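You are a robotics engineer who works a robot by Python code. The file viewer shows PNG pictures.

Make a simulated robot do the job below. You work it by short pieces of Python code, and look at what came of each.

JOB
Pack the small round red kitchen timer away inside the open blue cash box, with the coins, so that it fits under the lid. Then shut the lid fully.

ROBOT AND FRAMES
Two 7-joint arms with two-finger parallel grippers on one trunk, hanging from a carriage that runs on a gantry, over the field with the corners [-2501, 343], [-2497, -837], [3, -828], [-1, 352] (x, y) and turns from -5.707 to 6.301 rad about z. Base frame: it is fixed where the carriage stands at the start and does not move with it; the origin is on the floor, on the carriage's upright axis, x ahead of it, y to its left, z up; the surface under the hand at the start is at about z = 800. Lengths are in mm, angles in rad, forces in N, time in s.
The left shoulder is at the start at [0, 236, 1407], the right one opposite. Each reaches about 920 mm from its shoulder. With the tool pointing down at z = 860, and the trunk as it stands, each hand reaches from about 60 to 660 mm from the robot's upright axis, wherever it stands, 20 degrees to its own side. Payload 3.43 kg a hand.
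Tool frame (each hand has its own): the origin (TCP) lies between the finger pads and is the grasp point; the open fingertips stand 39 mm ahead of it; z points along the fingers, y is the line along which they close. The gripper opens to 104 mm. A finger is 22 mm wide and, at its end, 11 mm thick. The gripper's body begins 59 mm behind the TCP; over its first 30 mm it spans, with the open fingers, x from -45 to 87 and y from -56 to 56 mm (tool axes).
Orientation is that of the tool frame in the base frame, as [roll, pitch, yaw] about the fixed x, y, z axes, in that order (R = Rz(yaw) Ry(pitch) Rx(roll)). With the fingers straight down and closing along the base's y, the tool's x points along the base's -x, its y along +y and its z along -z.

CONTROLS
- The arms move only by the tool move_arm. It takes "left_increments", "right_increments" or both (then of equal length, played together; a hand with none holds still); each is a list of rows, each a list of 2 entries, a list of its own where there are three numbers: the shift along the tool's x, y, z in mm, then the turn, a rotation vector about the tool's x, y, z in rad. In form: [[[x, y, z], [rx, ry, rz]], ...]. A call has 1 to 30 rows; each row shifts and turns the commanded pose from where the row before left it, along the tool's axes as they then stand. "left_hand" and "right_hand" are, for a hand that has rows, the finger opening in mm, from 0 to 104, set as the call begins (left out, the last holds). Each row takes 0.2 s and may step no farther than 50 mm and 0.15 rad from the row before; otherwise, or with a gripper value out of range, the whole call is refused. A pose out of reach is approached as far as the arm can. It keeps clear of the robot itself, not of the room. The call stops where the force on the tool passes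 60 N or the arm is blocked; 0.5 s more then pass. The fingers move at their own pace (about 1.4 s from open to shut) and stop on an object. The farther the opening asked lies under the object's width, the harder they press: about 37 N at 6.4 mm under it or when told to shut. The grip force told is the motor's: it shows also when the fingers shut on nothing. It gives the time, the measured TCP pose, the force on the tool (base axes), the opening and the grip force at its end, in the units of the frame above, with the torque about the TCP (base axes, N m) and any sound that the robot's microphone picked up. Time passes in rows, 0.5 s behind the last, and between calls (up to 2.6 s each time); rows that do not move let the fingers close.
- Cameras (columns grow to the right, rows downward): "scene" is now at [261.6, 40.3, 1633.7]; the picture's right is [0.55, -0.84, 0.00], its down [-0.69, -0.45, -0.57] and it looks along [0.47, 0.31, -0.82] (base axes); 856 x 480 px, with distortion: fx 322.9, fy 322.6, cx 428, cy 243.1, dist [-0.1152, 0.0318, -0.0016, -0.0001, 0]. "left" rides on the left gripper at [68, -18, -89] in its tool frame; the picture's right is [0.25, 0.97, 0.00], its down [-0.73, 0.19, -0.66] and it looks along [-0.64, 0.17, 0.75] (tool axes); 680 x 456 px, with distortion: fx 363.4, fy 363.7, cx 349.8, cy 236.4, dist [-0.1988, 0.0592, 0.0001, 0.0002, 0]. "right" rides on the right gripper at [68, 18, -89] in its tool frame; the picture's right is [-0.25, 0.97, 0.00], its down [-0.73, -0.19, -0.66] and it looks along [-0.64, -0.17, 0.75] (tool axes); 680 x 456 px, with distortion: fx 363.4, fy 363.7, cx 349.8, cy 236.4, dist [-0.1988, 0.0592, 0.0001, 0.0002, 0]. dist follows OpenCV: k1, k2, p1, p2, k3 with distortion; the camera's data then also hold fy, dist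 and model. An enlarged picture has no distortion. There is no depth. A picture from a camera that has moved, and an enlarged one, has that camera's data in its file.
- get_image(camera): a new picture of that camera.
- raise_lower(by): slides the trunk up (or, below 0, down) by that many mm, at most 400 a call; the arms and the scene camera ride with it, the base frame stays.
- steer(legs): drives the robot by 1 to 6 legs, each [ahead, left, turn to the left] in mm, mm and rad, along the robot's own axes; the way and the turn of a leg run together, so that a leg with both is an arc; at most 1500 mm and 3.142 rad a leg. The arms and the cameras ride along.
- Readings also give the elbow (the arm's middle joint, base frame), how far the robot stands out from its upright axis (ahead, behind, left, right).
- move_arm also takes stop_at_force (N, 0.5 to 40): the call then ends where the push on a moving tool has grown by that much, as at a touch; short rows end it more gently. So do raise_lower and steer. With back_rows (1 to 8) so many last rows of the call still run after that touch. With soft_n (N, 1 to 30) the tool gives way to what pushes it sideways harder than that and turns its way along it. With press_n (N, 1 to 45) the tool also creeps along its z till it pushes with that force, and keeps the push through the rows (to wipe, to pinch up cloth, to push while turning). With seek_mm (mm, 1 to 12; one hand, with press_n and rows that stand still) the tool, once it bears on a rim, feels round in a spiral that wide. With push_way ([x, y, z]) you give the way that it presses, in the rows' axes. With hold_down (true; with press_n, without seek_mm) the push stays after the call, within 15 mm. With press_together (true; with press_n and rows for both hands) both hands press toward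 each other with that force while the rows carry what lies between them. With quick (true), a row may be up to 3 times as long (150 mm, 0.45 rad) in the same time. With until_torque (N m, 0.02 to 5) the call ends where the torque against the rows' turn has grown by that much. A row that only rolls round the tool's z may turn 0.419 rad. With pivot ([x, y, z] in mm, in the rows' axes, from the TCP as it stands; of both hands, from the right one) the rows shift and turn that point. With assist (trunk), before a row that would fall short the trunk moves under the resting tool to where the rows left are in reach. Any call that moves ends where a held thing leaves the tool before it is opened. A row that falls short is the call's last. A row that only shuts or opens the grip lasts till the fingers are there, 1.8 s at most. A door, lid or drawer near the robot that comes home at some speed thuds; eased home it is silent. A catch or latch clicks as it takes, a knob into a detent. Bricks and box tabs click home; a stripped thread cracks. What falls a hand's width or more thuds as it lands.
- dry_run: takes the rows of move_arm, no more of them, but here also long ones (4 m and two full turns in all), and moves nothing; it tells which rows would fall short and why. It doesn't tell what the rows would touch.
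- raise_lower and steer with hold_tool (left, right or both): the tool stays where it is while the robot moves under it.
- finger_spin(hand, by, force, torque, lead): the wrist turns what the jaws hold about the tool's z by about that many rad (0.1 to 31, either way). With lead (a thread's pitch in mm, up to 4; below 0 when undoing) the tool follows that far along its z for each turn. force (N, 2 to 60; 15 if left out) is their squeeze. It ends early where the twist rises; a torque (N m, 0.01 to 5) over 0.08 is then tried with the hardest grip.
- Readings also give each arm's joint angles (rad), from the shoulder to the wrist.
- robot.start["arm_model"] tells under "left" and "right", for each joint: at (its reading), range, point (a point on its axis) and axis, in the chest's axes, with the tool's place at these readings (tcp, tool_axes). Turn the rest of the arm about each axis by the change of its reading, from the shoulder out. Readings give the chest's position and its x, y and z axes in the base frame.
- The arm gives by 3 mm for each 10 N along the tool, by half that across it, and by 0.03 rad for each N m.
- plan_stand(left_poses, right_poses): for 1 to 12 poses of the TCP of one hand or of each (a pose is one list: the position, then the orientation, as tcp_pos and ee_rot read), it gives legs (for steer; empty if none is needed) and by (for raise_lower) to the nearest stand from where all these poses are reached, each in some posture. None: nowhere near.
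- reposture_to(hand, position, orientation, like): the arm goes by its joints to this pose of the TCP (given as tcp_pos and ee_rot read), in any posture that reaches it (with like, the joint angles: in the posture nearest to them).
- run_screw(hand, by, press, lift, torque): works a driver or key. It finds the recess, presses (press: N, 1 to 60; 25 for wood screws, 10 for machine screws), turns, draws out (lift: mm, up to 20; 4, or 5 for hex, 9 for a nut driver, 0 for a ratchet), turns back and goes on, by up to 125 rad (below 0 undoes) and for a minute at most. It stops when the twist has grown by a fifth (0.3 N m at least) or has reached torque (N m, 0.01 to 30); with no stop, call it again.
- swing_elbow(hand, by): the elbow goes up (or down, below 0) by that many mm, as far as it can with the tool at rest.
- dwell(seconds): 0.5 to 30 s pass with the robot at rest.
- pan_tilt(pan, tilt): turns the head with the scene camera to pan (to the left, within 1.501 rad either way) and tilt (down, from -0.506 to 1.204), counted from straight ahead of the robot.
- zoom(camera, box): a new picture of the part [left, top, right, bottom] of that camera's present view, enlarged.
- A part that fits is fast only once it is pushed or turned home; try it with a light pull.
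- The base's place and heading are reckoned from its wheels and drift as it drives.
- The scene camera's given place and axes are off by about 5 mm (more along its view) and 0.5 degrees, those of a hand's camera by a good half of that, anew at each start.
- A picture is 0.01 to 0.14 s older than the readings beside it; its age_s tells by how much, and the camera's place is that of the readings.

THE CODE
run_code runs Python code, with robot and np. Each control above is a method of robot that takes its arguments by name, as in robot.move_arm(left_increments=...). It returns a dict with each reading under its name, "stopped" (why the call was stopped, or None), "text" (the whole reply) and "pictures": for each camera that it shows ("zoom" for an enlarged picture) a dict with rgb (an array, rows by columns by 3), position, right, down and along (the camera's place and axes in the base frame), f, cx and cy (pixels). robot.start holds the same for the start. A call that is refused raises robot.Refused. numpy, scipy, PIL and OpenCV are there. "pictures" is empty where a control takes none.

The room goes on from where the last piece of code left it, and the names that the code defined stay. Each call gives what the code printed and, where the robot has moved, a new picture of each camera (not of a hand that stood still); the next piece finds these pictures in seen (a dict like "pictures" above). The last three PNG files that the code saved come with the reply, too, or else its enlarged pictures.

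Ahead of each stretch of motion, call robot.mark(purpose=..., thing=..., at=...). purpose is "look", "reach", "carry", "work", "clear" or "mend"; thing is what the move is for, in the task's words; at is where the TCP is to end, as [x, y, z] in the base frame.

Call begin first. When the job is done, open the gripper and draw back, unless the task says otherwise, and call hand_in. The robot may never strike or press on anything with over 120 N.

Request:
begin()

```text
The code runs in /workdir/runs/start0.
time_s: 0.0
left_tcp_pos: [336.5, 396.3, 1000.0]
left_ee_rot: [3.14, 0.0, -3.141]
left_contact_force: [-0.5, 0.2, -1.2]
left_moment: [-0.01, -0.02, 0.02]
left_gripper_width: 104.0
left_finger_force: 0.0
left_joint angles: [0.445, -0.328, 0.496, 1.81, 2.073, 2.606, 1.628]
left_elbow: [11.9, 239.3, 1099.8]
right_tcp_pos: [621.1, -395.0, 1134.7]
right_ee_rot: [3.14, -0.001, 3.142]
right_contact_force: [0.1, -0.2, -0.1]
right_moment: [0.0, -0.03, -0.04]
right_gripper_width: 103.8
right_finger_force: 0.0
right_joint angles: [0.25, 0.965, -0.108, 1.115, 2.082, 2.594, 1.833]
right_elbow: [272.7, -304.2, 1236.6]
trunk travel left (down, up): [-500.0, 140.0]
robot x, y, heading: [-0.0, 3.2, -0.002]
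stands out: [678.0, 129.0, 462.0, 460.0]
chest position: [-0.2, -0.1, 1406.4]
chest axes: [[1.0, 0.0, 0.0], [0.0, 1.0, 0.0], [0.0, 0.0, 1.0]]
head pan, tilt: [0.578, 0.97]
at 0 s; pictures: scene, right, left
```

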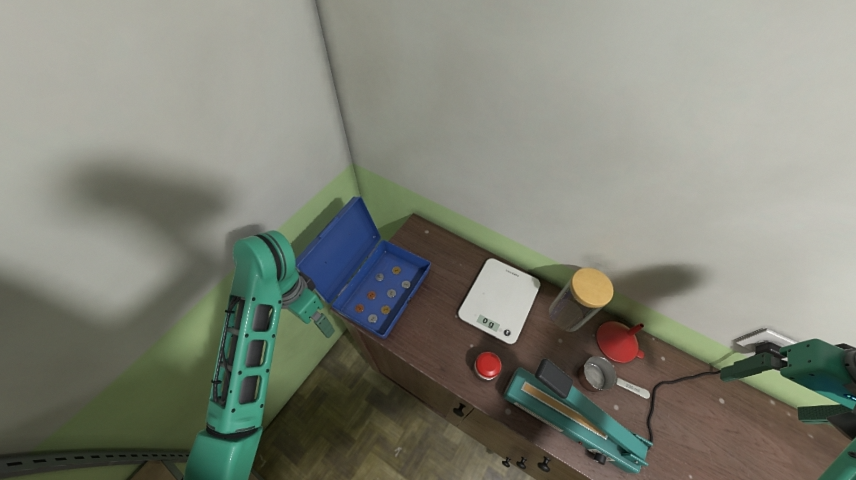

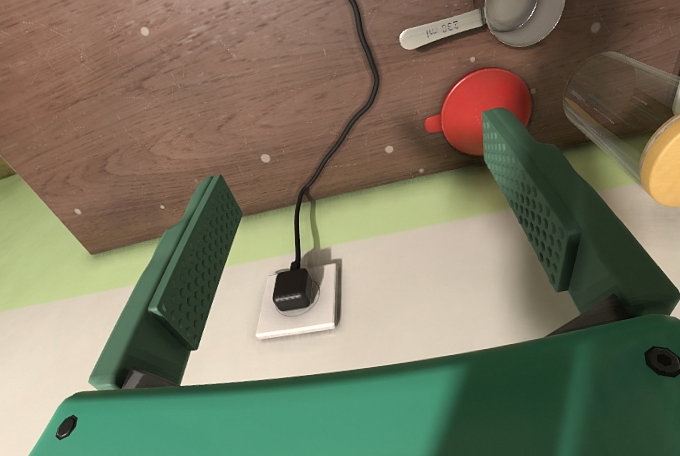

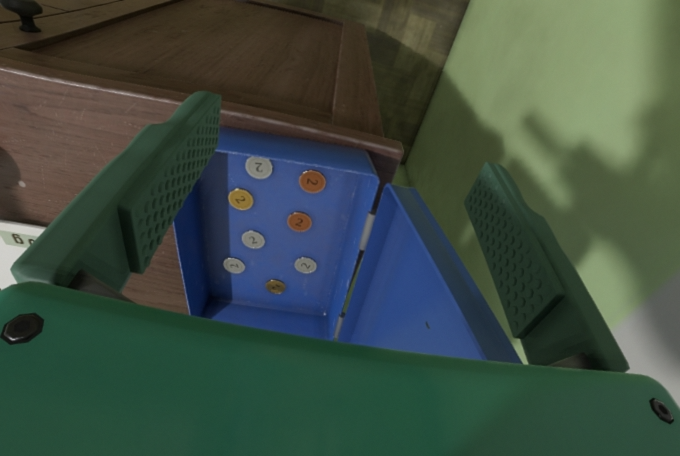

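```python
import numpy as np, cv2
from PIL import Image
st = robot.start
print(st.keys())
for k,v in st['pictures'].items():
    print(k, {kk:(vv if kk!='rgb' else vv.shape) for kk,vv in v.items()})
print(st['arm_model'])
z1=robot.zoom(camera='scene', box=[285,185,455,355])
z2=robot.zoom(camera='scene', box=[445,325,535,405])
for z in (z1,z2):
    print({kk:(vv if kk!='rgb' else vv.shape) for kk,vv in z['pictures']['zoom'].items()})
```

```text
dict_keys(['stopped', 'text', 'time_s', 'left_tcp_pos', 'left_ee_rot', 'left_contact_force', 'left_moment', 'left_gripper_width', 'left_finger_force', 'left_joint angles', 'left_elbow', 'right_tcp_pos', 'right_ee_rot', 'right_contact_force', 'right_moment', 'right_gripper_width', 'right_finger_force', 'right_joint angles', 'right_elbow', 'trunk travel left (down, up)', 'robot x, y, heading', 'stands out', 'chest position', 'chest axes', 'head pan, tilt', 'pictures', 'arm_model'])
scene {'position': array([ 261.6,   40.3, 1633.7]), 'right': array([ 0.5468, -0.8373,  0.    ]), 'down': array([-0.6905, -0.4509, -0.5656]), 'along': array([ 0.4736,  0.3093, -0.8247]), 'f': 322.9, 'cx': 428.0, 'cy': 243.1, 'fy': 322.6, 'dist': array([-1.152e-01,  3.180e-02, -1.600e-03, -1.000e-04,  0.000e+00]), 'model': 'radial', 'age_s': 0.025, 'rgb': (480, 856, 3)}
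right {'position': array([ 553.3, -376.5, 1224.5]), 'right': array([ 0.2536,  0.9673, -0.0013]), 'down': array([ 0.7292, -0.1903,  0.6574]), 'along': array([ 0.6356, -0.1677, -0.7536]), 'f': 363.4, 'cx': 349.8, 'cy': 236.4, 'fy': 363.7, 'dist': array([-1.988e-01,  5.920e-02,  1.000e-04,  2.000e-04,  0.000e+00]), 'model': 'radial', 'age_s': 0.036, 'rgb': (456, 680, 3)}
left {'position': array([ 268.5,  378.8, 1089.1]), 'right': array([-0.2522,  0.9677,  0.    ]), 'down': array([0.7296, 0.1902, 0.657 ]), 'along': array([ 0.6357,  0.1657, -0.7539]), 'f': 363.4, 'cx': 349.8, 'cy': 236.4, 'fy': 363.7, 'dist': array([-1.988e-01,  5.920e-02,  1.000e-04,  2.000e-04,  0.000e+00]), 'model': 'radial', 'age_s': 0.035, 'rgb': (456, 680, 3)}
{'left': {'at': [0.44506, -0.3283, 0.49532, 1.80921, 2.07328, 2.60525, 1.62822], 'range': [[-1.8675, 1.8675], [-1.15192, 2.16421], [-0.45379, 1.65806], [0.03491, 2.56563], [-2.86234, 2.86234], [-2.86234, 2.86234], [-3.00197, 3.00197]], 'point': [[0.0, 235.9, 102.8], [0.0, 235.9, 0.0], [-47.1, 213.5, -153.0], [10.6, 241.0, -306.3], [123.9, 295.0, -293.2], [336.3, 396.3, -192.2], [336.3, 396.3, -262.2]], 'axis': [[0.0, 0.0, 1.0], [0.4305, -0.9026, 0.0], [0.4305, -0.9026, 0.0], [0.4305, -0.9026, 0.0], [-0.8294, -0.3956, -0.3945], [-0.8646, 0.0497, 0.5001], [-0.0001, 0.0, 1.0]], 'slides': [False, False, False, False, False, False, False], 'tcp': [336.4, 396.3, -406.7], 'tool_axes': [[-1.0, 0.0, -0.0001], [0.0, 1.0, 0.0], [0.0001, 0.0, -1.0]]}, 'right': {'at': [0.25011, 0.96464, -0.10769, 1.11492, 2.08288, 2.59426, 1.8326], 'range': [[-1.8675, 1.8675], [-1.15192, 2.16421], [-0.45379, 1.65806], [0.03491, 2.56563], [-2.86234, 2.86234], [-2.86234, 2.86234], [-3.00197, 3.00197]], 'point': [[0.0, -235.9, 102.8], [0.0, -235.9, 0.0], [128.8, -268.8, -92.1], [271.0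, -305.1, -169.6], [392.7, -336.2, -157.1], [621.1, -394.6, -57.2], [621.1, -394.5, -127.2]], 'axis': [[0.0, 0.0, -1.0], [-0.2475, -0.9689, 0.0], [-0.2475, -0.9689, 0.0], [-0.2475, -0.9689, 0.0], [0.8921, -0.2278, 0.3903], [0.8366, 0.2243, -0.4998], [0.0003, 0.0005, -1.0]], 'slides': [False, False, False, False, False, False, False], 'tcp': [621.2, -394.4, -271.7], 'tool_axes': [[-1.0, 0.0002, -0.0003], [0.0002, 1.0, 0.0005], [0.0003, 0.0005, -1.0]]}}
{'position': array([ 261.6,   40.3, 1633.7]), 'right': array([ 0.5468, -0.8373,  0.    ]), 'down': array([-0.6905, -0.4509, -0.5656]), 'along': array([ 0.4736,  0.3093, -0.8247]), 'f': 878.9, 'cx': 592.6, 'cy': 162.1, 'age_s': 0.025, 'rgb': (479, 856, 3)}
{'position': array([ 261.6,   40.3, 1633.7]), 'right': array([ 0.5468, -0.8373,  0.    ]), 'down': array([-0.6905, -0.4509, -0.5656]), 'along': array([ 0.4736,  0.3093, -0.8247]), 'f': 1784.3, 'cx': 71.8, 'cy': -457.3, 'age_s': 0.025, 'rgb': (479, 856, 3)}
at 0 s; pictures: 002_zoom.png, 003_zoom.png
```

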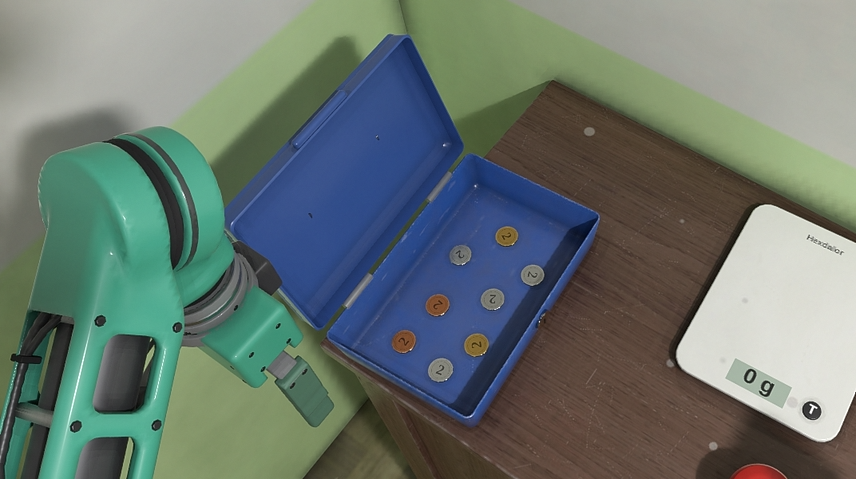

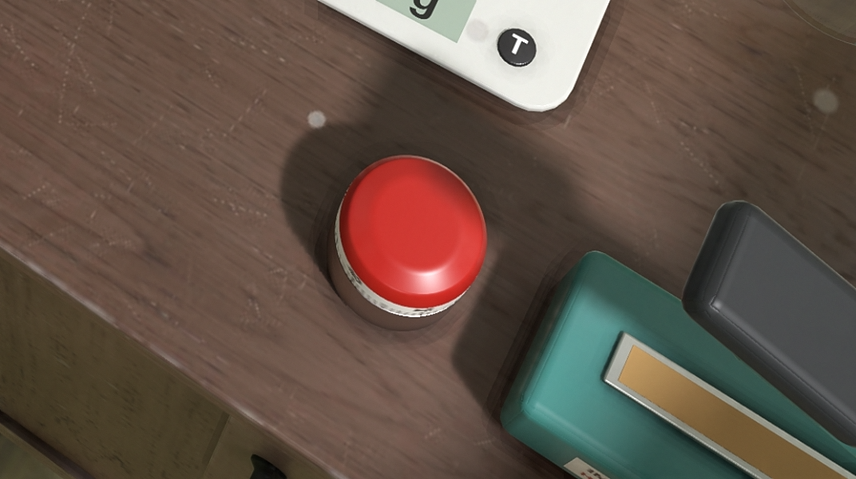

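```python
from scipy.spatial.transform import Rotation as Rot
def ray(p,u,v):
    if 'dist' in p and p.get('dist') is not None:
        K=np.array([[p['f'],0,p['cx']],[0,p.get('fy',p['f']),p['cy']],[0,0,1]])
        x,y=cv2.undistortPointsIter(np.array([[[u,v]]],float),K,np.array(p['dist'],float),None,None,(3,100,1e-9))[0,0]
    else:
        x=(u-p['cx'])/p['f']; y=(v-p['cy'])/p['f']
    d=np.array(p['along'])+x*np.array(p['right'])+y*np.array(p['down'])
    return np.array(p['position'],float), d/np.linalg.norm(d)
def onz(p,u,v,z):
    o,d=ray(p,u,v); return o+d*(z-o[2])/d[2]
def proj(p,X):
    X=np.atleast_2d(np.array(X,float))-p['position']
    c=np.stack([X@p['right'],X@p['down'],X@p['along']],1)
    if 'dist' in p and p.get('dist') is not None:
        K=np.array([[p['f'],0,p['cx']],[0,p.get('fy',p['f']),p['cy']],[0,0,1]])
        return cv2.projectPoints(c,np.zeros(3),np.zeros(3),K,np.array(p['dist'],float))[0][:,0]
    return np.stack([p['cx']+p['f']*c[:,0]/c[:,2],p['cy']+p['f']*c[:,1]/c[:,2]],1)
def tri(*obs):
    A=np.zeros((3,3));b=np.zeros(3);rs=[]
    for p,u,v in obs:
        o,d=ray(p,u,v);M=np.eye(3)-np.outer(d,d);A+=M;b+=M@o;rs.append((o,M))
    X=np.linalg.solve(A,b)
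    return X.round(1),[round(float(np.linalg.norm(M@(X-o))),1) for o,M in rs]
np.set_printoptions(suppress=True,precision=3,linewidth=150)
S0=st['pictures']['scene'];L0=st['pictures']['left'];R0=st['pictures']['right']
Z1=z1['pictures']['zoom'];Z2=z2['pictures']['zoom']
Z3=robot.zoom(camera='scene', box=[320,235,440,345])['pictures']['zoom']
Z4=robot.zoom(camera='left', box=[160,110,460,350])['pictures']['zoom']
Z5=robot.zoom(camera='scene', box=[290,190,400,310])['pictures']['zoom']
```

```text
at 0 s; pictures: 004_zoom.png, 005_zoom.png, 006_zoom.png
```

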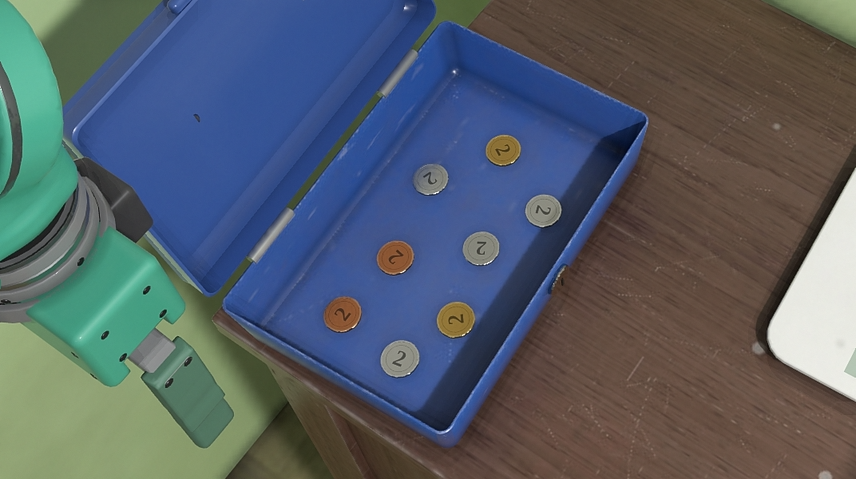

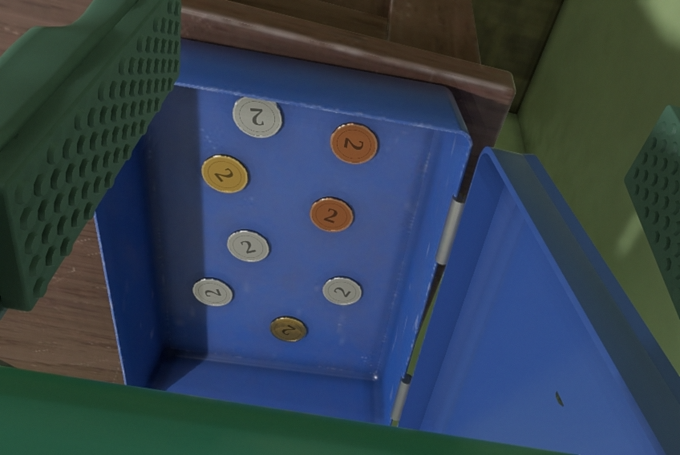

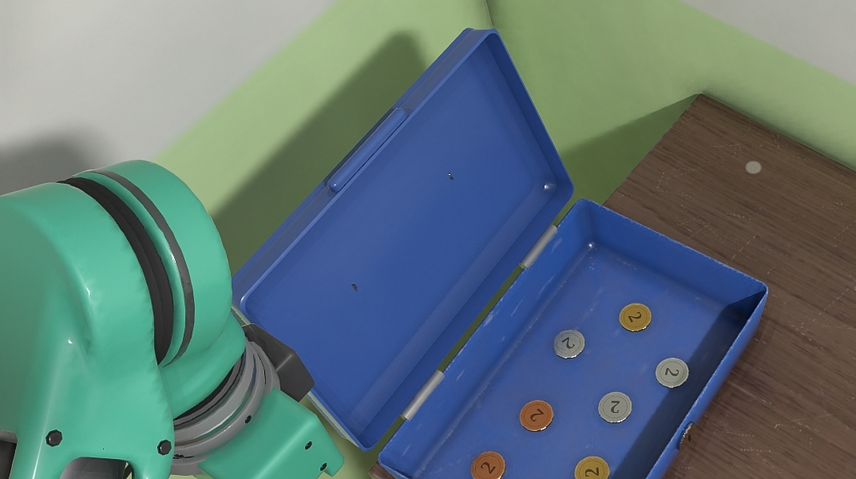

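```python
pairs={'c_sil1':((400,358),(258,117)),'c_cop1':((342,314),(354,143)),'c_gold1':((455,319),(225,174)),'c_cop2':((395,257),(331,214)),
'c_sil2':((481,248),(248,245)),'c_sil3':((543,210),(212,292)),'c_sil4':((431,179),(342,291)),'c_gold2':((503,150),(288,328)),
'hinge1_near':((253,259),(458,202)),'hinge1_far':((291,211),(442,264)),'hinge2_near':((383,95),(406,382)),
'rim_nearhinge':((223,304),(471,136)),'cab_corner':((214,320),(514,76)),'spec':((455,72),(375,378)),'lid_corner':((210,294),(488,148)),'rivet':((197,118),(559,399))}
for k,(a,b) in pairs.items():
    print(k,tri((Z3,*a),(Z4,*b)))
```

```text
c_sil1 (array([448.4, 341. , 805.1]), [0.1, 0.1])
c_cop1 (array([451.2, 390.9, 805.2]), [0.2, 0.2])
c_gold1 (array([487.6, 327.3, 806.3]), [0.2, 0.2])
c_cop2 (array([500.8, 387.1, 805.9]), [0.0, 0.0])
c_sil2 (array([536.8, 343.4, 805.8]), [0.2, 0.2])
c_sil3 (array([581.6, 324.8, 807.1]), [0.3, 0.3])
c_sil4 (array([559.9, 403.5, 806.4]), [0.6, 0.6])
c_gold2 (array([604.7, 375.3, 806.2]), [0.1, 0.1])
hinge1_near (array([438.1, 440.6, 854.6]), [1.1, 1.1])
hinge1_far (array([476. , 443. , 856.1]), [1.8, 1.8])
hinge2_near (array([574.8, 448.8, 856.3]), [1.6, 1.6])
rim_nearhinge (array([406.5, 437.7, 848.8]), [0.3, 0.3])
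cab_corner (array([405.7, 466.3, 783. ]), [1.7, 1.7])
spec (array([635.9, 440.9, 811.2]), [1.0, 1.0])
lid_corner (array([405.4, 444.4, 857.5]), [0.3, 0.3])
rivet (array([470.5, 490.7, 932.3]), [0.8, 0.8])
at 0 s; pictures: none, as the robot has not moved
```

```python
for z in (848,852,856):
    print(z)
    for k,uv in {'nearhinge':(222,303),'farhinge':(444,20),'farfront':(649,119),'nearfront':(446,435),'lock':(560,277)}.items():
        print('  ',k,onz(Z3,*uv,z))
    print('   L: ',onz(Z4,471,136,z),onz(Z4,97,218,z),onz(Z4,125,380,z),onz(Z4,180,86,z))
print('cab',onz(Z5,700,94,800),onz(Z3,214,320,800),onz(Z4,514,76,800), onz(Z2,0,243,800),onz(Z2,330,475,800))
# timer
for z in (800,820,830,840,850,860):
    print(z,onz(Z2,413,230,z),onz(Z2,339,232,z),onz(Z2,487,236,z),onz(Z2,411,156,z),onz(Z2,415,307,z), onz(Z2,405,330,z))
Z6=robot.zoom(camera='scene', box=[465,340,511,392])['pictures']['zoom']
Z7=robot.zoom(camera='left', box=[340,150,600,400])['pictures']['zoom']
Z8=robot.zoom(camera='scene', box=[420,240,680,480])['pictures']['zoom']
```

```text
848
   nearhinge [406.617 438.798 848.   ]
   farhinge [649.026 454.831 848.   ]
   farfront [659.775 290.948 848.   ]
   nearfront [416.78  273.855 848.   ]
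   lock [533.95  275.313 848.   ]
   L:  [407.23  438.214 848.   ] [497.461 275.906 848.   ] [629.228 283.659 848.   ] [414.698 314.147 848.   ]
852
   nearhinge [405.878 436.769 852.   ]
   farhinge [647.053 452.72  852.   ]
   farfront [657.748 289.672 852.   ]
   nearfront [415.99  272.666 852.   ]
   lock [532.563 274.117 852.   ]
   L:  [404.929 437.228 852.   ] [493.663 277.613 852.   ] [623.243 285.237 852.   ] [412.272 315.22  852.   ]
856
   nearhinge [405.14 434.74 856.  ]
   farhinge [645.081 450.61  856.   ]
   farfront [655.721 288.396 856.   ]
   nearfront [415.2   271.477 856.   ]
   lock [531.177 272.921 856.   ]
   L:  [402.627 436.243 856.   ] [489.864 279.32  856.   ] [617.258 286.816 856.   ] [409.847 316.292 856.   ]
cab [815.151 461.445 800.   ] [403.936 459.373 800.   ] [396.844 460.114 800.   ] [405.443 172.541 800.   ] [404.445   4.98  800.   ]
800 [511.243  20.712 800.   ] [492.349  48.072 800.   ] [527.036  -8.18  800.   ] [539.914  36.327 800.   ] [482.728   5.223 800.   ] [471.941   4.592 800.   ]
820 [505.254  21.182 820.   ] [486.814  47.885 820.   ] [520.668  -7.017 820.   ] [533.238  36.423 820.   ] [477.423   6.064 820.   ] [466.895   5.449 820.   ]
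830 [502.259  21.417 830.   ] [484.046  47.792 830.   ] [517.484  -6.436 830.   ] [529.899  36.47  830.   ] [474.77    6.485 830.   ] [464.372   5.877 830.   ]
840 [499.265  21.652 840.   ] [481.278  47.699 840.   ] [514.301  -5.854 840.   ] [526.561  36.518 840.   ] [472.118   6.906 840.   ] [461.849   6.305 840.   ]
850 [496.271  21.887 850.   ] [478.51   47.606 850.   ] [511.117  -5.273 850.   ] [523.223  36.565 850.   ] [469.466   7.327 850.   ] [459.326   6.734 850.   ]
860 [493.276  22.122 860.   ] [475.743  47.513 860.   ] [507.933  -4.691 860.   ] [519.885  36.613 860.   ] [466.813   7.747 860.   ] [456.803   7.162 860.   ]
at 0 s; pictures: 007_zoom.png, 008_zoom.png, 009_zoom.png
```

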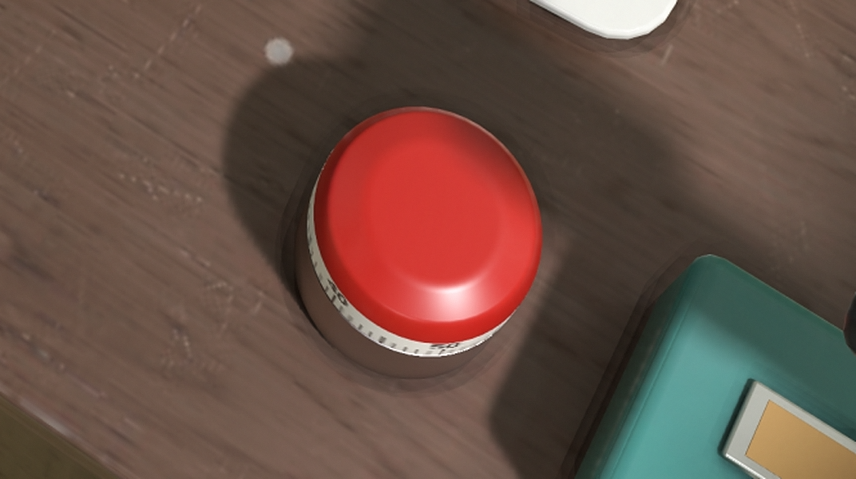

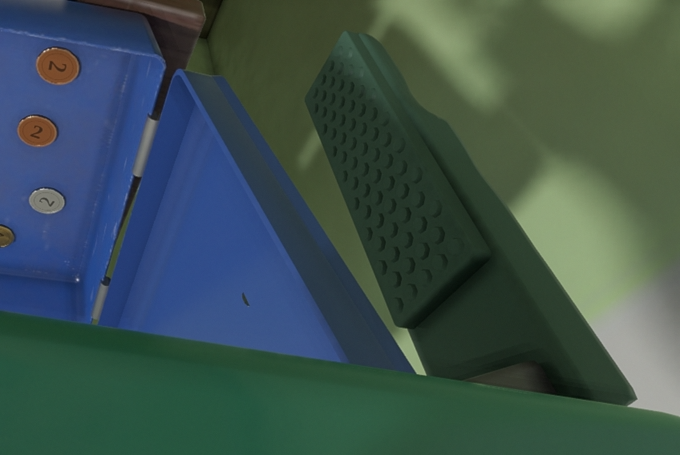

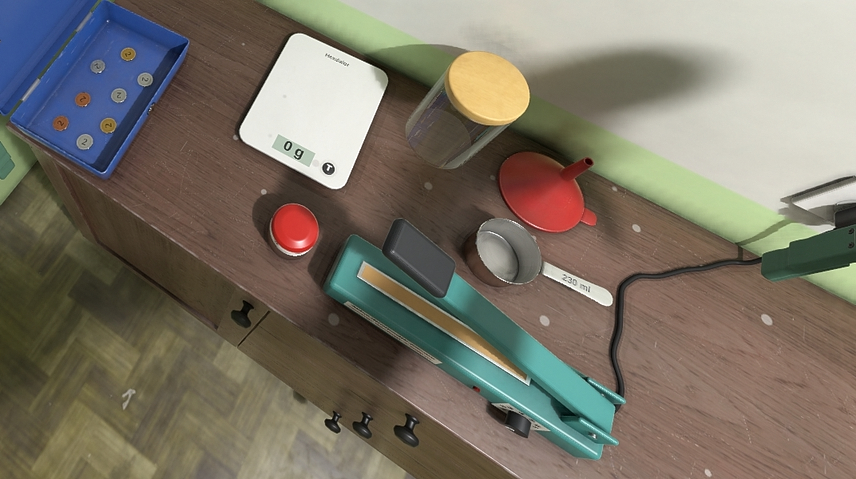

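```python
def save(img,name): Image.fromarray(img).save(name)
def crop(p,box,s=3,gamma=1.0):
    im=p['rgb'][box[1]:box[3],box[0]:box[2]].astype(float)/255
    im=(im**gamma*255).astype(np.uint8)
    return cv2.resize(im,None,fx=s,fy=s,interpolation=cv2.INTER_CUBIC)
im=crop(Z6,[270,80,590,410],3,0.6)
save(im,'t1.png')
im=crop(Z5,[220,10,600,460],2,0.7)
save(im,'t2.png')
```

```text
at 0 s; pictures: t1.png, t2.png
```

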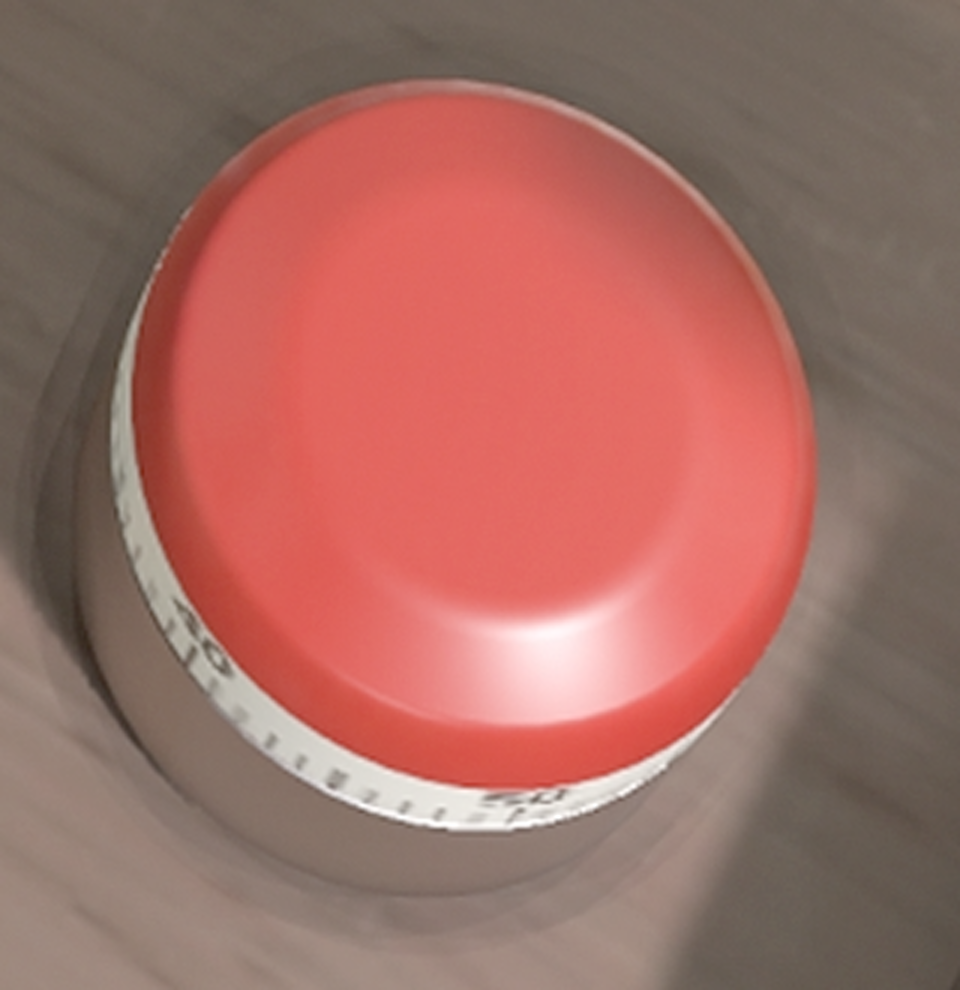

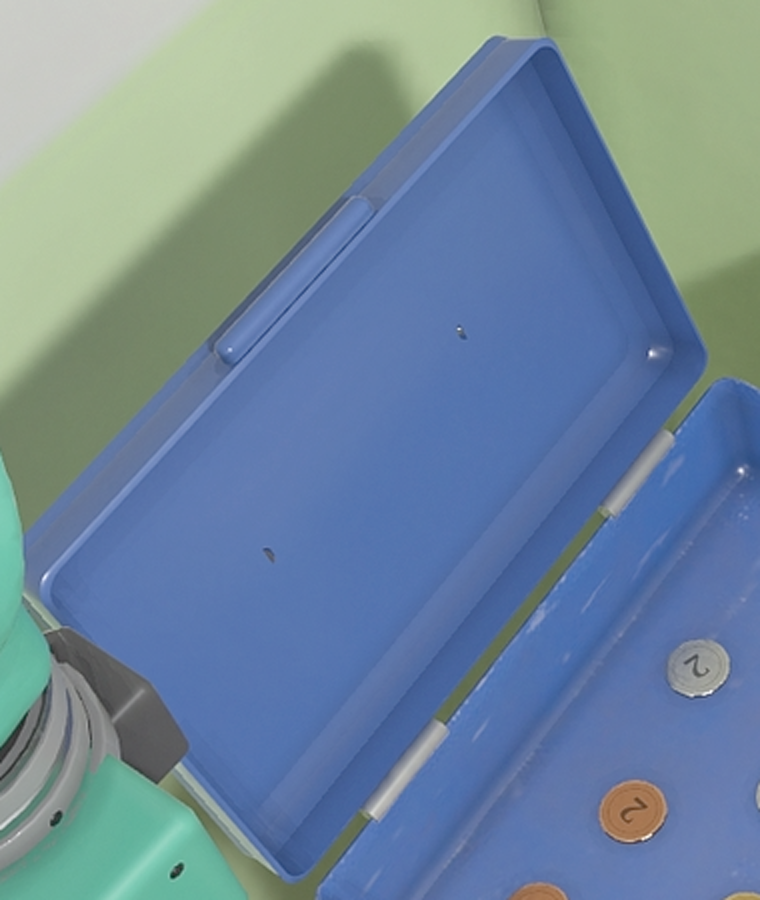

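```python
from scipy.optimize import least_squares
def c6(pts): return [(270+(u+0.5)/3-0.5,80+(v+0.5)/3-0.5) for u,v in pts]
curves={'base':[(76,560),(85,650),(130,745),(200,820),(300,875),(420,897),(520,885),(600,845)],
'bandlo':[(110,430),(120,530),(165,640),(240,735),(340,800),(480,830),(600,808),(680,760)],
'bandhi':[(133,400),(145,500),(190,610),(260,700),(360,760),(500,790),(620,772),(720,712)],
'shoulder':[(175,380),(190,490),(250,600),(340,680),(420,712),(520,727),(640,705)],
'flat':[(300,380),(320,490),(400,585),(530,625),(640,575),(695,440),(650,290),(560,200),(450,180),(340,240)],
'outline':[(190,210),(300,110),(440,80),(600,120),(730,230),(800,370),(817,480),(790,610)]}
def fitc(P,z):
    Q=np.array([onz(Z6,u,v,z)[:2] for u,v in P])
    r=least_squares(lambda a:np.linalg.norm(Q-a[:2],axis=1)-a[2],[*Q.mean(0),30])
    return r.x,np.abs(r.fun).max()
for k,p in curves.items():
    print(k)
    for z in (800,815,825,835,845,855,865): print('  ',z,*fitc(c6(p),z))
# lid
hA=np.array([405.5,440.5,854]);hB=np.array([647,456.4,854])
ex=(hB-hA)/np.linalg.norm(hB-hA); ey=np.cross([0,0,1],ex)
def onplane(p,u,v,P0,n):
    o,d=ray(p,u,v); return o+d*((P0-o)@n)/(d@n)
def c5(u,v): return (220+(u+0.5)/2-0.5,10+(v+0.5)/2-0.5)
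for nm,uv,P0 in (('far top rim',c5(553,38),hB),('far top outer',c5(492,35),hB),('near top rim',c5(35,590),hA),('far low',c5(712,365),hB),('near low',c5(293,886),hA)):
    X=onplane(Z5,*uv,P0,ex); d=X-P0; print(nm,X,d@ey,d[2],np.hypot(d@ey,d[2]),np.degrees(np.arctan2(d[2],-d@ey)))
for nm,uv in (('rim',(488,148)),('outer',(530,155)),('rimup',(655,435)),('outup',(679,388)),('rim2',(570,288))):
    X=onplane(Z4,*uv,hA,ex); d=X-hA; print(nm,X,d@ey,d[2],np.hypot(d@ey,d[2]),np.degrees(np.arctan2(d[2],-d@ey)))
```

```text
base
   800 [495.753  22.271  30.316] 0.5417611329313949
   815 [491.54   22.596  29.771] 0.5320137179421458
   825 [488.731  22.812  29.407] 0.5255154451391917
   835 [485.923  23.028  29.044] 0.519017174466569
   845 [483.114  23.245  28.68 ] 0.5125188996507184
   855 [480.306  23.461  28.316] 0.506020622692656
   865 [477.497  23.677  27.953] 0.4995223523260748
bandlo
   800 [506.165  21.309  32.281] 0.12628745264680674
   815 [501.765  21.651  31.701] 0.12401527831591252
   825 [498.831  21.878  31.313] 0.12250049534841523
   835 [495.898  22.106  30.926] 0.1209857124196958
   845 [492.964  22.334  30.539] 0.11947092954458327
   855 [490.031  22.562  30.152] 0.11795614663213883
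   865 [487.097  22.79   29.765] 0.11644136369641345
bandhi
   800 [510.493  21.001  32.493] 0.4624359142697614
   815 [506.015  21.348  31.908] 0.45411572916197684
   825 [503.03   21.58   31.518] 0.4485689385252236
   835 [500.044  21.811  31.129] 0.44302214824315556
   845 [497.059  22.043  30.739] 0.4374753578372186
   855 [494.073  22.274  30.349] 0.4319285674641229
   865 [491.088  22.506  29.959] 0.42638177703889113
shoulder
   800 [513.56   21.433  29.63 ] 0.3232749254735836
   815 [509.027  21.773  29.097] 0.3174585364205882
   825 [506.005  21.999  28.742] 0.3135809425075351
   835 [502.983  22.225  28.386] 0.3097033499323949
   845 [499.96   22.451  28.031] 0.3058257570897531
   855 [496.938  22.678  27.675] 0.3019481648670883
   865 [493.916  22.904  27.32 ] 0.29807057130598125
flat
   800 [514.807  20.454  19.933] 1.146798827647988
   815 [510.252  20.811  19.574] 1.1261655255740948
   825 [507.214  21.049  19.335] 1.1124099947932322
   835 [504.177  21.287  19.096] 1.0986544578546358
   845 [501.14   21.525  18.857] 1.0848989256995942
   855 [498.103  21.764  18.618] 1.0711433932525871
   865 [495.066  22.002  18.379] 1.0573878588292906
outline
   800 [511.342  21.051  32.821] 0.20110374090488392
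   815 [506.849  21.398  32.23 ] 0.19748546549329404
   825 [503.853  21.629  31.837] 0.19507328180780448
   835 [500.858  21.859  31.443] 0.19266109820192412
   845 [497.862  22.09   31.049] 0.19024891510127517
   855 [494.866  22.321  30.656] 0.18783673077871654
   865 [491.871  22.552  30.262] 0.18542454780583384
far top rim [ 644.302  497.384 1015.566] 41.07287377774509 161.56601508717802 166.7050034987337 104.26343580449048
far top outer [ 642.445  525.583 1002.023] 69.33259630899664 148.02347031276986 163.45628367970977 115.09788468132552
near top rim [ 402.327  488.687 1009.489] 48.29098136544732 155.48850446694075 162.8149068808008 107.25353467678777
far low [646.956 457.068 856.176] 0.6693812066016814 2.1764941084929887 2.2771029410319183 107.09529088681002
near low [405.023 447.745 847.276] 7.261149176315883 -6.723517531291691 9.895957525894072 -137.20161570377655
rim [405.234 444.543 858.154] 4.051609549015484 4.153696557240664 5.802476628760033 134.28718650298615
outer [404.008 463.166 858.215] 22.715139571141947 4.215342942222719 23.102958292327102 169.486976827402
rimup [402.846 480.815 992.035] 40.4027272642443 138.03520979683208 143.82663005870768 106.31468515715068
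outup [402.005 493.591 974.717] 53.205961722277934 120.71738219915517 131.92255579622997 113.78539719494164
rim2 [403.797 466.361 937.923] 25.91659781825846 83.92257574175983 87.8331871310883 107.16150231494181
at 0 s; pictures: none, as the robot has not moved
```

```python
for nm,uv in (('sealer far corner',(597,252)),('sealer near corner',(503,420)),('sealer mid',(548,320)),('pad far',(735,201)),('pad near',(683,297)),('scale corner',(545,110)),('scale edge',(320,0))):
    print(nm,[onz(Z2,*uv,z)[:2].round(0) for z in (800,820,860,900,950,1000)])
print('jar lid',[onz(Z8,489,88,z)[:2].round(0) for z in (950,1000)], 'base',onz(Z8,445,130,800))
# tab: ends lie 0.5*L from the centre; intersect with lid plane
th=np.radians(106); U=-np.cos(th)*ey+np.sin(th)*np.array([0,0,1]); N=np.sin(th)*ey+np.cos(th)*np.array([0,0,1])
for nm,uv in (('tab near in',c5(235,366)),('tab near tip',c5(226,352)),('tab near out',c5(215,345)),('tab far in',c5(374,212)),('tab far out',c5(352,196)),('rim mid',c5(305,293)),('rim mid2',c5(150,460)),('rim mid3',c5(450,133)),('outer mid',c5(400,135))):
    s=nm
    for n in (0,4,8,20):
        X=onplane(Z5,*uv,hA+n*N,N); d=X-hA; s+=f'  n={n}: x={d@ex:.0f} u={d@U:.1f}'
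    print(s)
print('wall corner', [onz(S0,352,166,z) for z in (900,950,1000)], onz(S0,345,332,0))
Z9=robot.zoom(camera='scene', box=[305,200,365,250])['pictures']['zoom']
Z10=robot.zoom(camera='scene', box=[380,280,430,320])['pictures']['zoom']
Z11=robot.zoom(camera='scene', box=[470,340,600,430])['pictures']['zoom']
```

```text
sealer far corner [array([548., -52.]), array([541., -50.]), array([527., -46.]), array([513., -41.]), array([496., -36.]), array([479., -30.])]
sealer near corner [array([463., -46.]), array([458., -44.]), array([448., -40.]), array([439., -36.]), array([427., -31.]), array([415., -26.])]
sealer mid [array([510., -46.]), array([504., -44.]), array([492., -40.]), array([480., -35.]), array([465., -30.]), array([450., -25.])]
pad far [array([602., -95.]), array([594., -92.]), array([578., -86.]), array([561., -79.]), array([541., -71.]), array([520., -63.])]
pad near [array([551., -91.]), array([544., -88.]), array([530., -82.]), array([516., -76.]), array([499., -68.]), array([481., -60.])]
scale corner [array([593.,  -6.]), array([585.,  -5.]), array([569.,  -3.]), array([553.,  -1.]), array([533.,   2.]), array([513.,   5.])]
scale edge [array([582., 107.]), array([574., 105.]), array([559., 102.]), array([544.,  99.]), array([524.,  95.]), array([505.,  91.])]
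jar lid [array([ 762., -108.]), array([726., -98.])] base [ 764.601 -105.814  800.   ]
tab near in  n=0: x=87 u=167.3  n=4: x=89 u=164.1  n=8: x=91 u=160.9  n=20: x=96 u=151.2
tab near tip  n=0: x=87 u=173.3  n=4: x=89 u=170.2  n=8: x=91 u=167.0  n=20: x=96 u=157.4
tab near out  n=0: x=86 u=178.1  n=4: x=88 u=174.9  n=8: x=89 u=171.8  n=20: x=95 u=162.3
tab far in  n=0: x=154 u=168.2  n=4: x=157 u=165.0  n=8: x=159 u=161.7  n=20: x=165 u=152.1
tab far out  n=0: x=151 u=178.6  n=4: x=153 u=175.5  n=8: x=155 u=172.3  n=20: x=162 u=162.9
rim mid  n=0: x=119 u=166.6  n=4: x=121 u=163.3  n=8: x=123 u=160.1  n=20: x=129 u=150.4
rim mid2  n=0: x=49 u=166.9  n=4: x=50 u=163.7  n=8: x=52 u=160.4  n=20: x=56 u=150.8
rim mid3  n=0: x=193 u=167.2  n=4: x=195 u=164.0  n=8: x=198 u=160.8  n=20: x=205 u=151.1
outer mid  n=0: x=177 u=181.1  n=4: x=179 u=178.0  n=8: x=181 u=174.9  n=20: x=188 u=165.5
wall corner [array([805.753, 699.101, 900.   ]), array([768.67 , 654.206, 950.   ]), array([ 731.587,  609.31 , 1000.   ])] [488.941 707.678   0.   ]
at 0 s; pictures: 010_zoom.png, 011_zoom.png, 012_zoom.png
```

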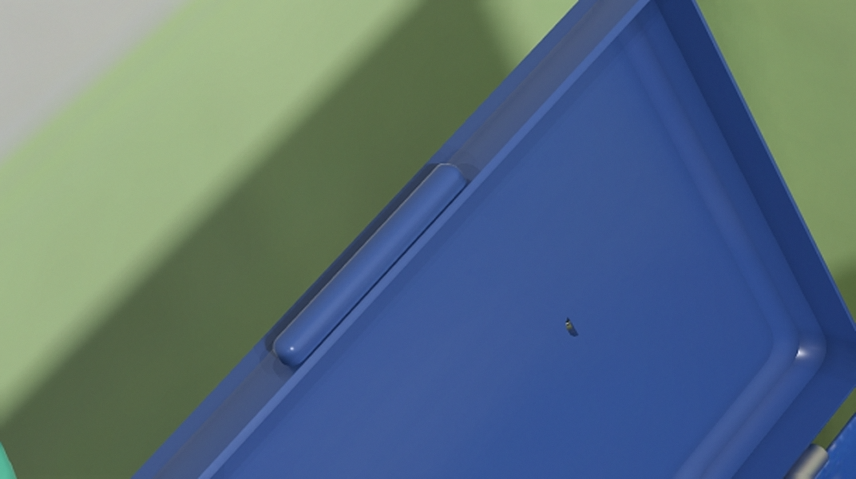

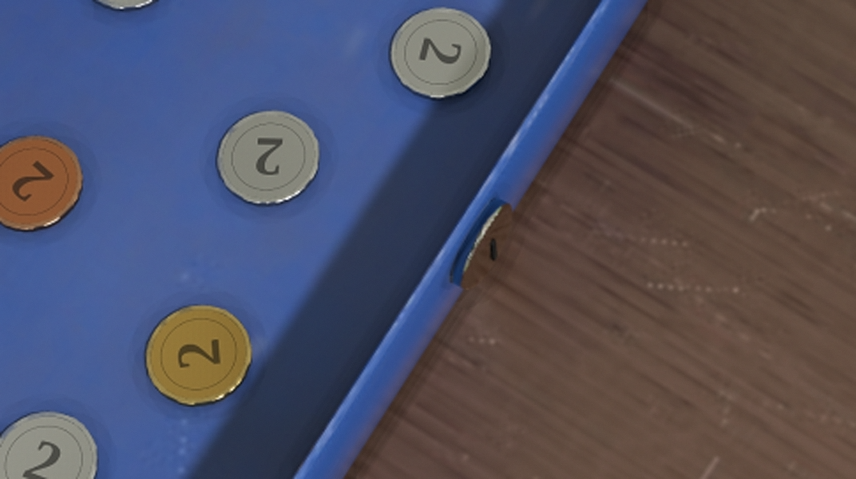

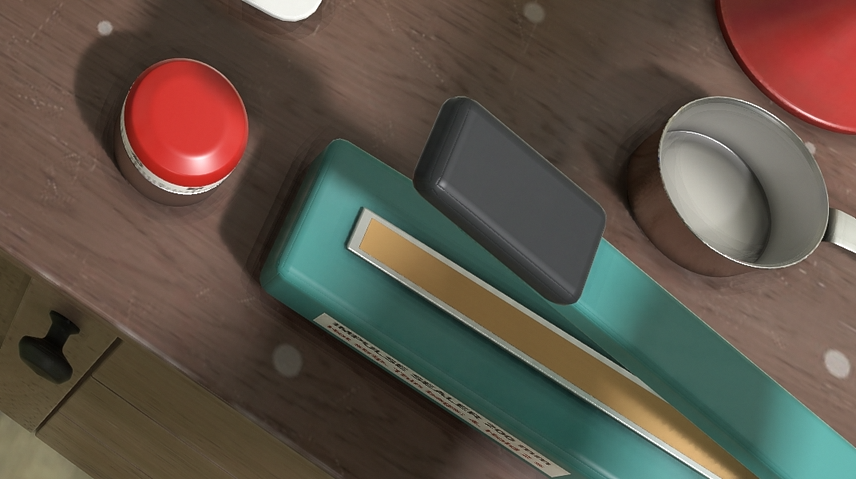

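```python
from scipy.interpolate import CubicSpline, PchipInterpolator
from scipy.spatial.transform import Slerp
RD=np.array([[-1.,0,0],[0,1,0],[0,0,-1]])
def Rz(a): return Rot.from_euler('z',a,degrees=True).as_matrix()
def Rx(a): return Rot.from_euler('x',a,degrees=True).as_matrix()
def Ry(a): return Rot.from_euler('y',a,degrees=True).as_matrix()
def pose(r,h='left'): return np.array(r[h+'_tcp_pos'],float),Rot.from_euler('xyz',r[h+'_ee_rot']).as_matrix()
def rows_of(P0,poses):
    p,R=P0;out=[]
    for q,Q in poses:
        out.append([(R.T@(np.array(q)-p)).tolist(),Rot.from_matrix(R.T@Q).as_rotvec().tolist()]);p,R=np.array(q,float),Q
    return out
def flow(P0,wps,vmax=40,wmax=0.12,n=None,ease=True):
    W=[P0]+[(np.array(p,float),R) for p,R in wps]
    d=[max(np.linalg.norm(W[i+1][0]-W[i][0])/vmax,Rot.from_matrix(W[i][1].T@W[i+1][1]).magnitude()/wmax,1e-3) for i in range(len(W)-1)]
    s=np.r_[0,np.cumsum(d)]
    f=PchipInterpolator(s,np.array([w[0] for w in W]))
    g=PchipInterpolator(s,np.array([Rot.from_matrix(W[0][1].T@w[1]).as_rotvec() for w in W]))
    m=n or max(2,int(np.ceil(s[-1])))
    while True:
        t=np.arange(1,m+1)/m
        if ease: t=0.4*t+0.6*(0.5-0.5*np.cos(np.pi*t))
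        ps=[(f(x*s[-1]),W[0][1]@Rot.from_rotvec(g(x*s[-1])).as_matrix()) for x in t]
        rw=rows_of(P0,ps)
        if max(np.linalg.norm(r[0]) for r in rw)<=min(49,vmax*1.15) and max(np.linalg.norm(r[1]) for r in rw)<=min(0.148,wmax*1.15): return ps
        m+=1
def show(r,h='left'):
    print('t',r['time_s'],'stopped',r['stopped']);
    for k in ('tcp_pos','ee_rot','contact_force','moment','gripper_width','finger_force','joint angles','elbow'): print(' ',k,r[h+'_'+k])
    for l in r['text'].split('\n'):
        if 'sound' in l.lower() or 'heard' in l.lower(): print(l)
cur=pose(st)
yawB=np.degrees(np.arctan2(ex[1],ex[0]));print(yawB)
RB=Rz(yawB)@RD
def Rphi(phi): return Rz(yawB)@Rx(90-phi)@RD
print(Rphi(40)[:,2])
RT=Rz(-60)@RD
plan=[((480,75,960),RT),((496,22,920),RT),((496,22,848),RT),((496,22,930),RT),((509,353,930),RB),((509,353,853),RB),((515,400,1070),RB),((523,505,1040),RB),((527,450,1045),Rphi(80)),((533,350,1010),Rphi(60)),((537,275,930),Rphi(45)),((538,260,890),Rphi(35))]
d=robot.dry_run(left_increments=rows_of(cur,plan));print(d['text'])
```

```text
3.7668322827330813
[-0.05   0.764 -0.643]
every row is in reach
at 0 s; pictures: scene
```

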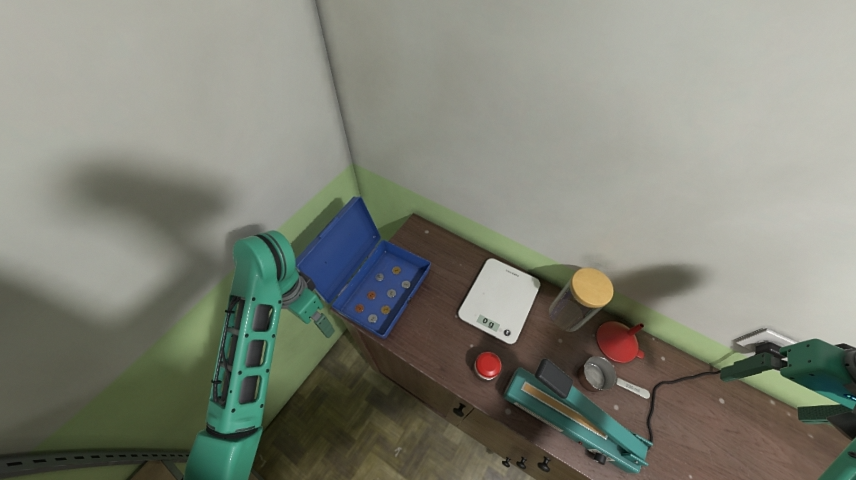

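```python
def go(ps,hand=None,**kw):
    global cur,last
    rw=rows_of(cur,ps)
    if hand is not None: kw['left_hand']=hand
    r=robot.move_arm(left_increments=rw,**kw)
    last=r
    cur=(np.array(ps[-1][0],float),ps[-1][1]) if r['stopped'] is None else pose(r)
    show(r); return r
robot.mark(purpose='reach',thing='red kitchen timer',at=[496,22,848])
r=go(flow(cur,[((440,190,985),Rz(-35)@RD),((488,50,945),RT)],vmax=42),hand=88)
print(r['text'])
```

```text
t 3.0 stopped None
  tcp_pos [486.4, 50.2, 945.3]
  ee_rot [-3.14, 0.001, 2.093]
  contact_force [0.5, -0.2, -0.1]
  moment [0.02, -0.01, -0.03]
  gripper_width 87.9
  finger_force 0.1
  joint angles [-0.365, 0.223, 0.26, 1.286, 2.361, 2.208, 1.677]
  elbow [134.9, 185.3, 1120.9]
time_s: 3.0
left_tcp_pos: [486.4, 50.2, 945.3]
left_ee_rot: [-3.14, 0.001, 2.093]
left_contact_force: [0.5, -0.2, -0.1]
left_moment: [0.02, -0.01, -0.03]
left_gripper_width: 87.9
left_finger_force: 0.1
left_joint angles: [-0.365, 0.223, 0.26, 1.286, 2.361, 2.208, 1.677]
left_elbow: [134.9, 185.3, 1120.9]
right_tcp_pos: [621.1, -395.1, 1134.8]
right_ee_rot: [3.14, -0.001, 3.142]
right_contact_force: [-0.1, 0.2, 0.3]
right_moment: [-0.03, -0.01, 0.01]
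right_gripper_width: 103.8
right_finger_force: 0.0
right_joint angles: [0.25, 0.965, -0.108, 1.115, 2.082, 2.594, 1.833]
right_elbow: [272.7, -304.2, 1236.6]
left joints allow a turn about the tool's z of: [4.712, -1.222]
trunk travel left (down, up): [-500.0, 140.0]
robot x, y, heading: [-0.0, 3.2, -0.002]
stands out: [678.0, 94.0, 327.0, 461.0]
chest position: [-0.2, -0.1, 1406.4]
chest axes: [[1.0, 0.0, 0.0], [0.0, 1.0, -0.0001], [0.0, 0.0001, 1.0]]
head pan, tilt: [0.578, 0.97]
at 3 s; pictures: scene, left
```

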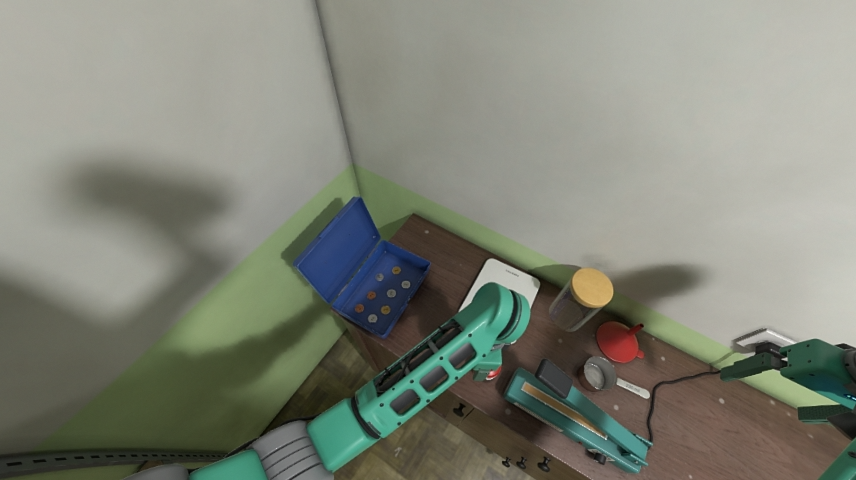

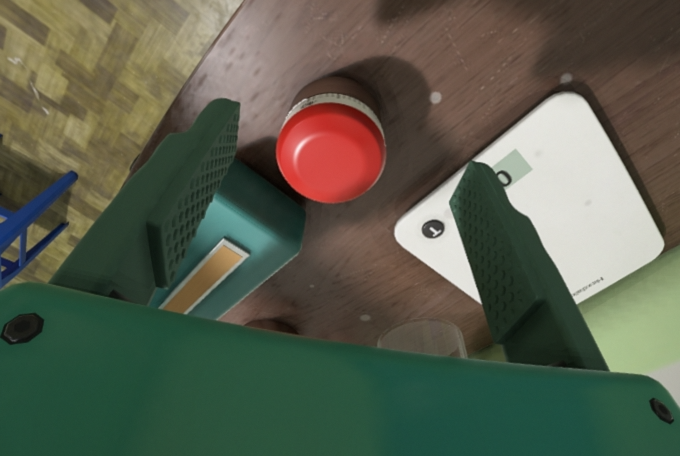

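```python
L1=seen['left'];S1=seen['scene']
print(L1['position'])
Za=robot.zoom(camera='left', box=[240,65,440,215])['pictures']['zoom']
Zb=robot.zoom(camera='scene', box=[285,190,440,345])['pictures']['zoom']
print('dot',tri((Z2,317,119),(L1,435,98)),'T',tri((Z2,517,46),(L1,433,229)))
print('strip corner',tri((Z11,361,208),(L1,250,254)),tri((Z11,346,246),(L1,224,237)))
```

```text
[ 436.5  101.2 1033.9]
dot (array([530.5,  81.1, 806.1]), [1.5, 1.5]) T (array([604.6,  19. , 822.9]), [1.1, 1.1])
strip corner (array([504.8, -66. , 859.7]), [1.3, 1.3]) (array([484.9, -67.1, 858.1]), [0.5, 0.5])
at 3 s; pictures: 017_zoom.png, 018_zoom.png
```

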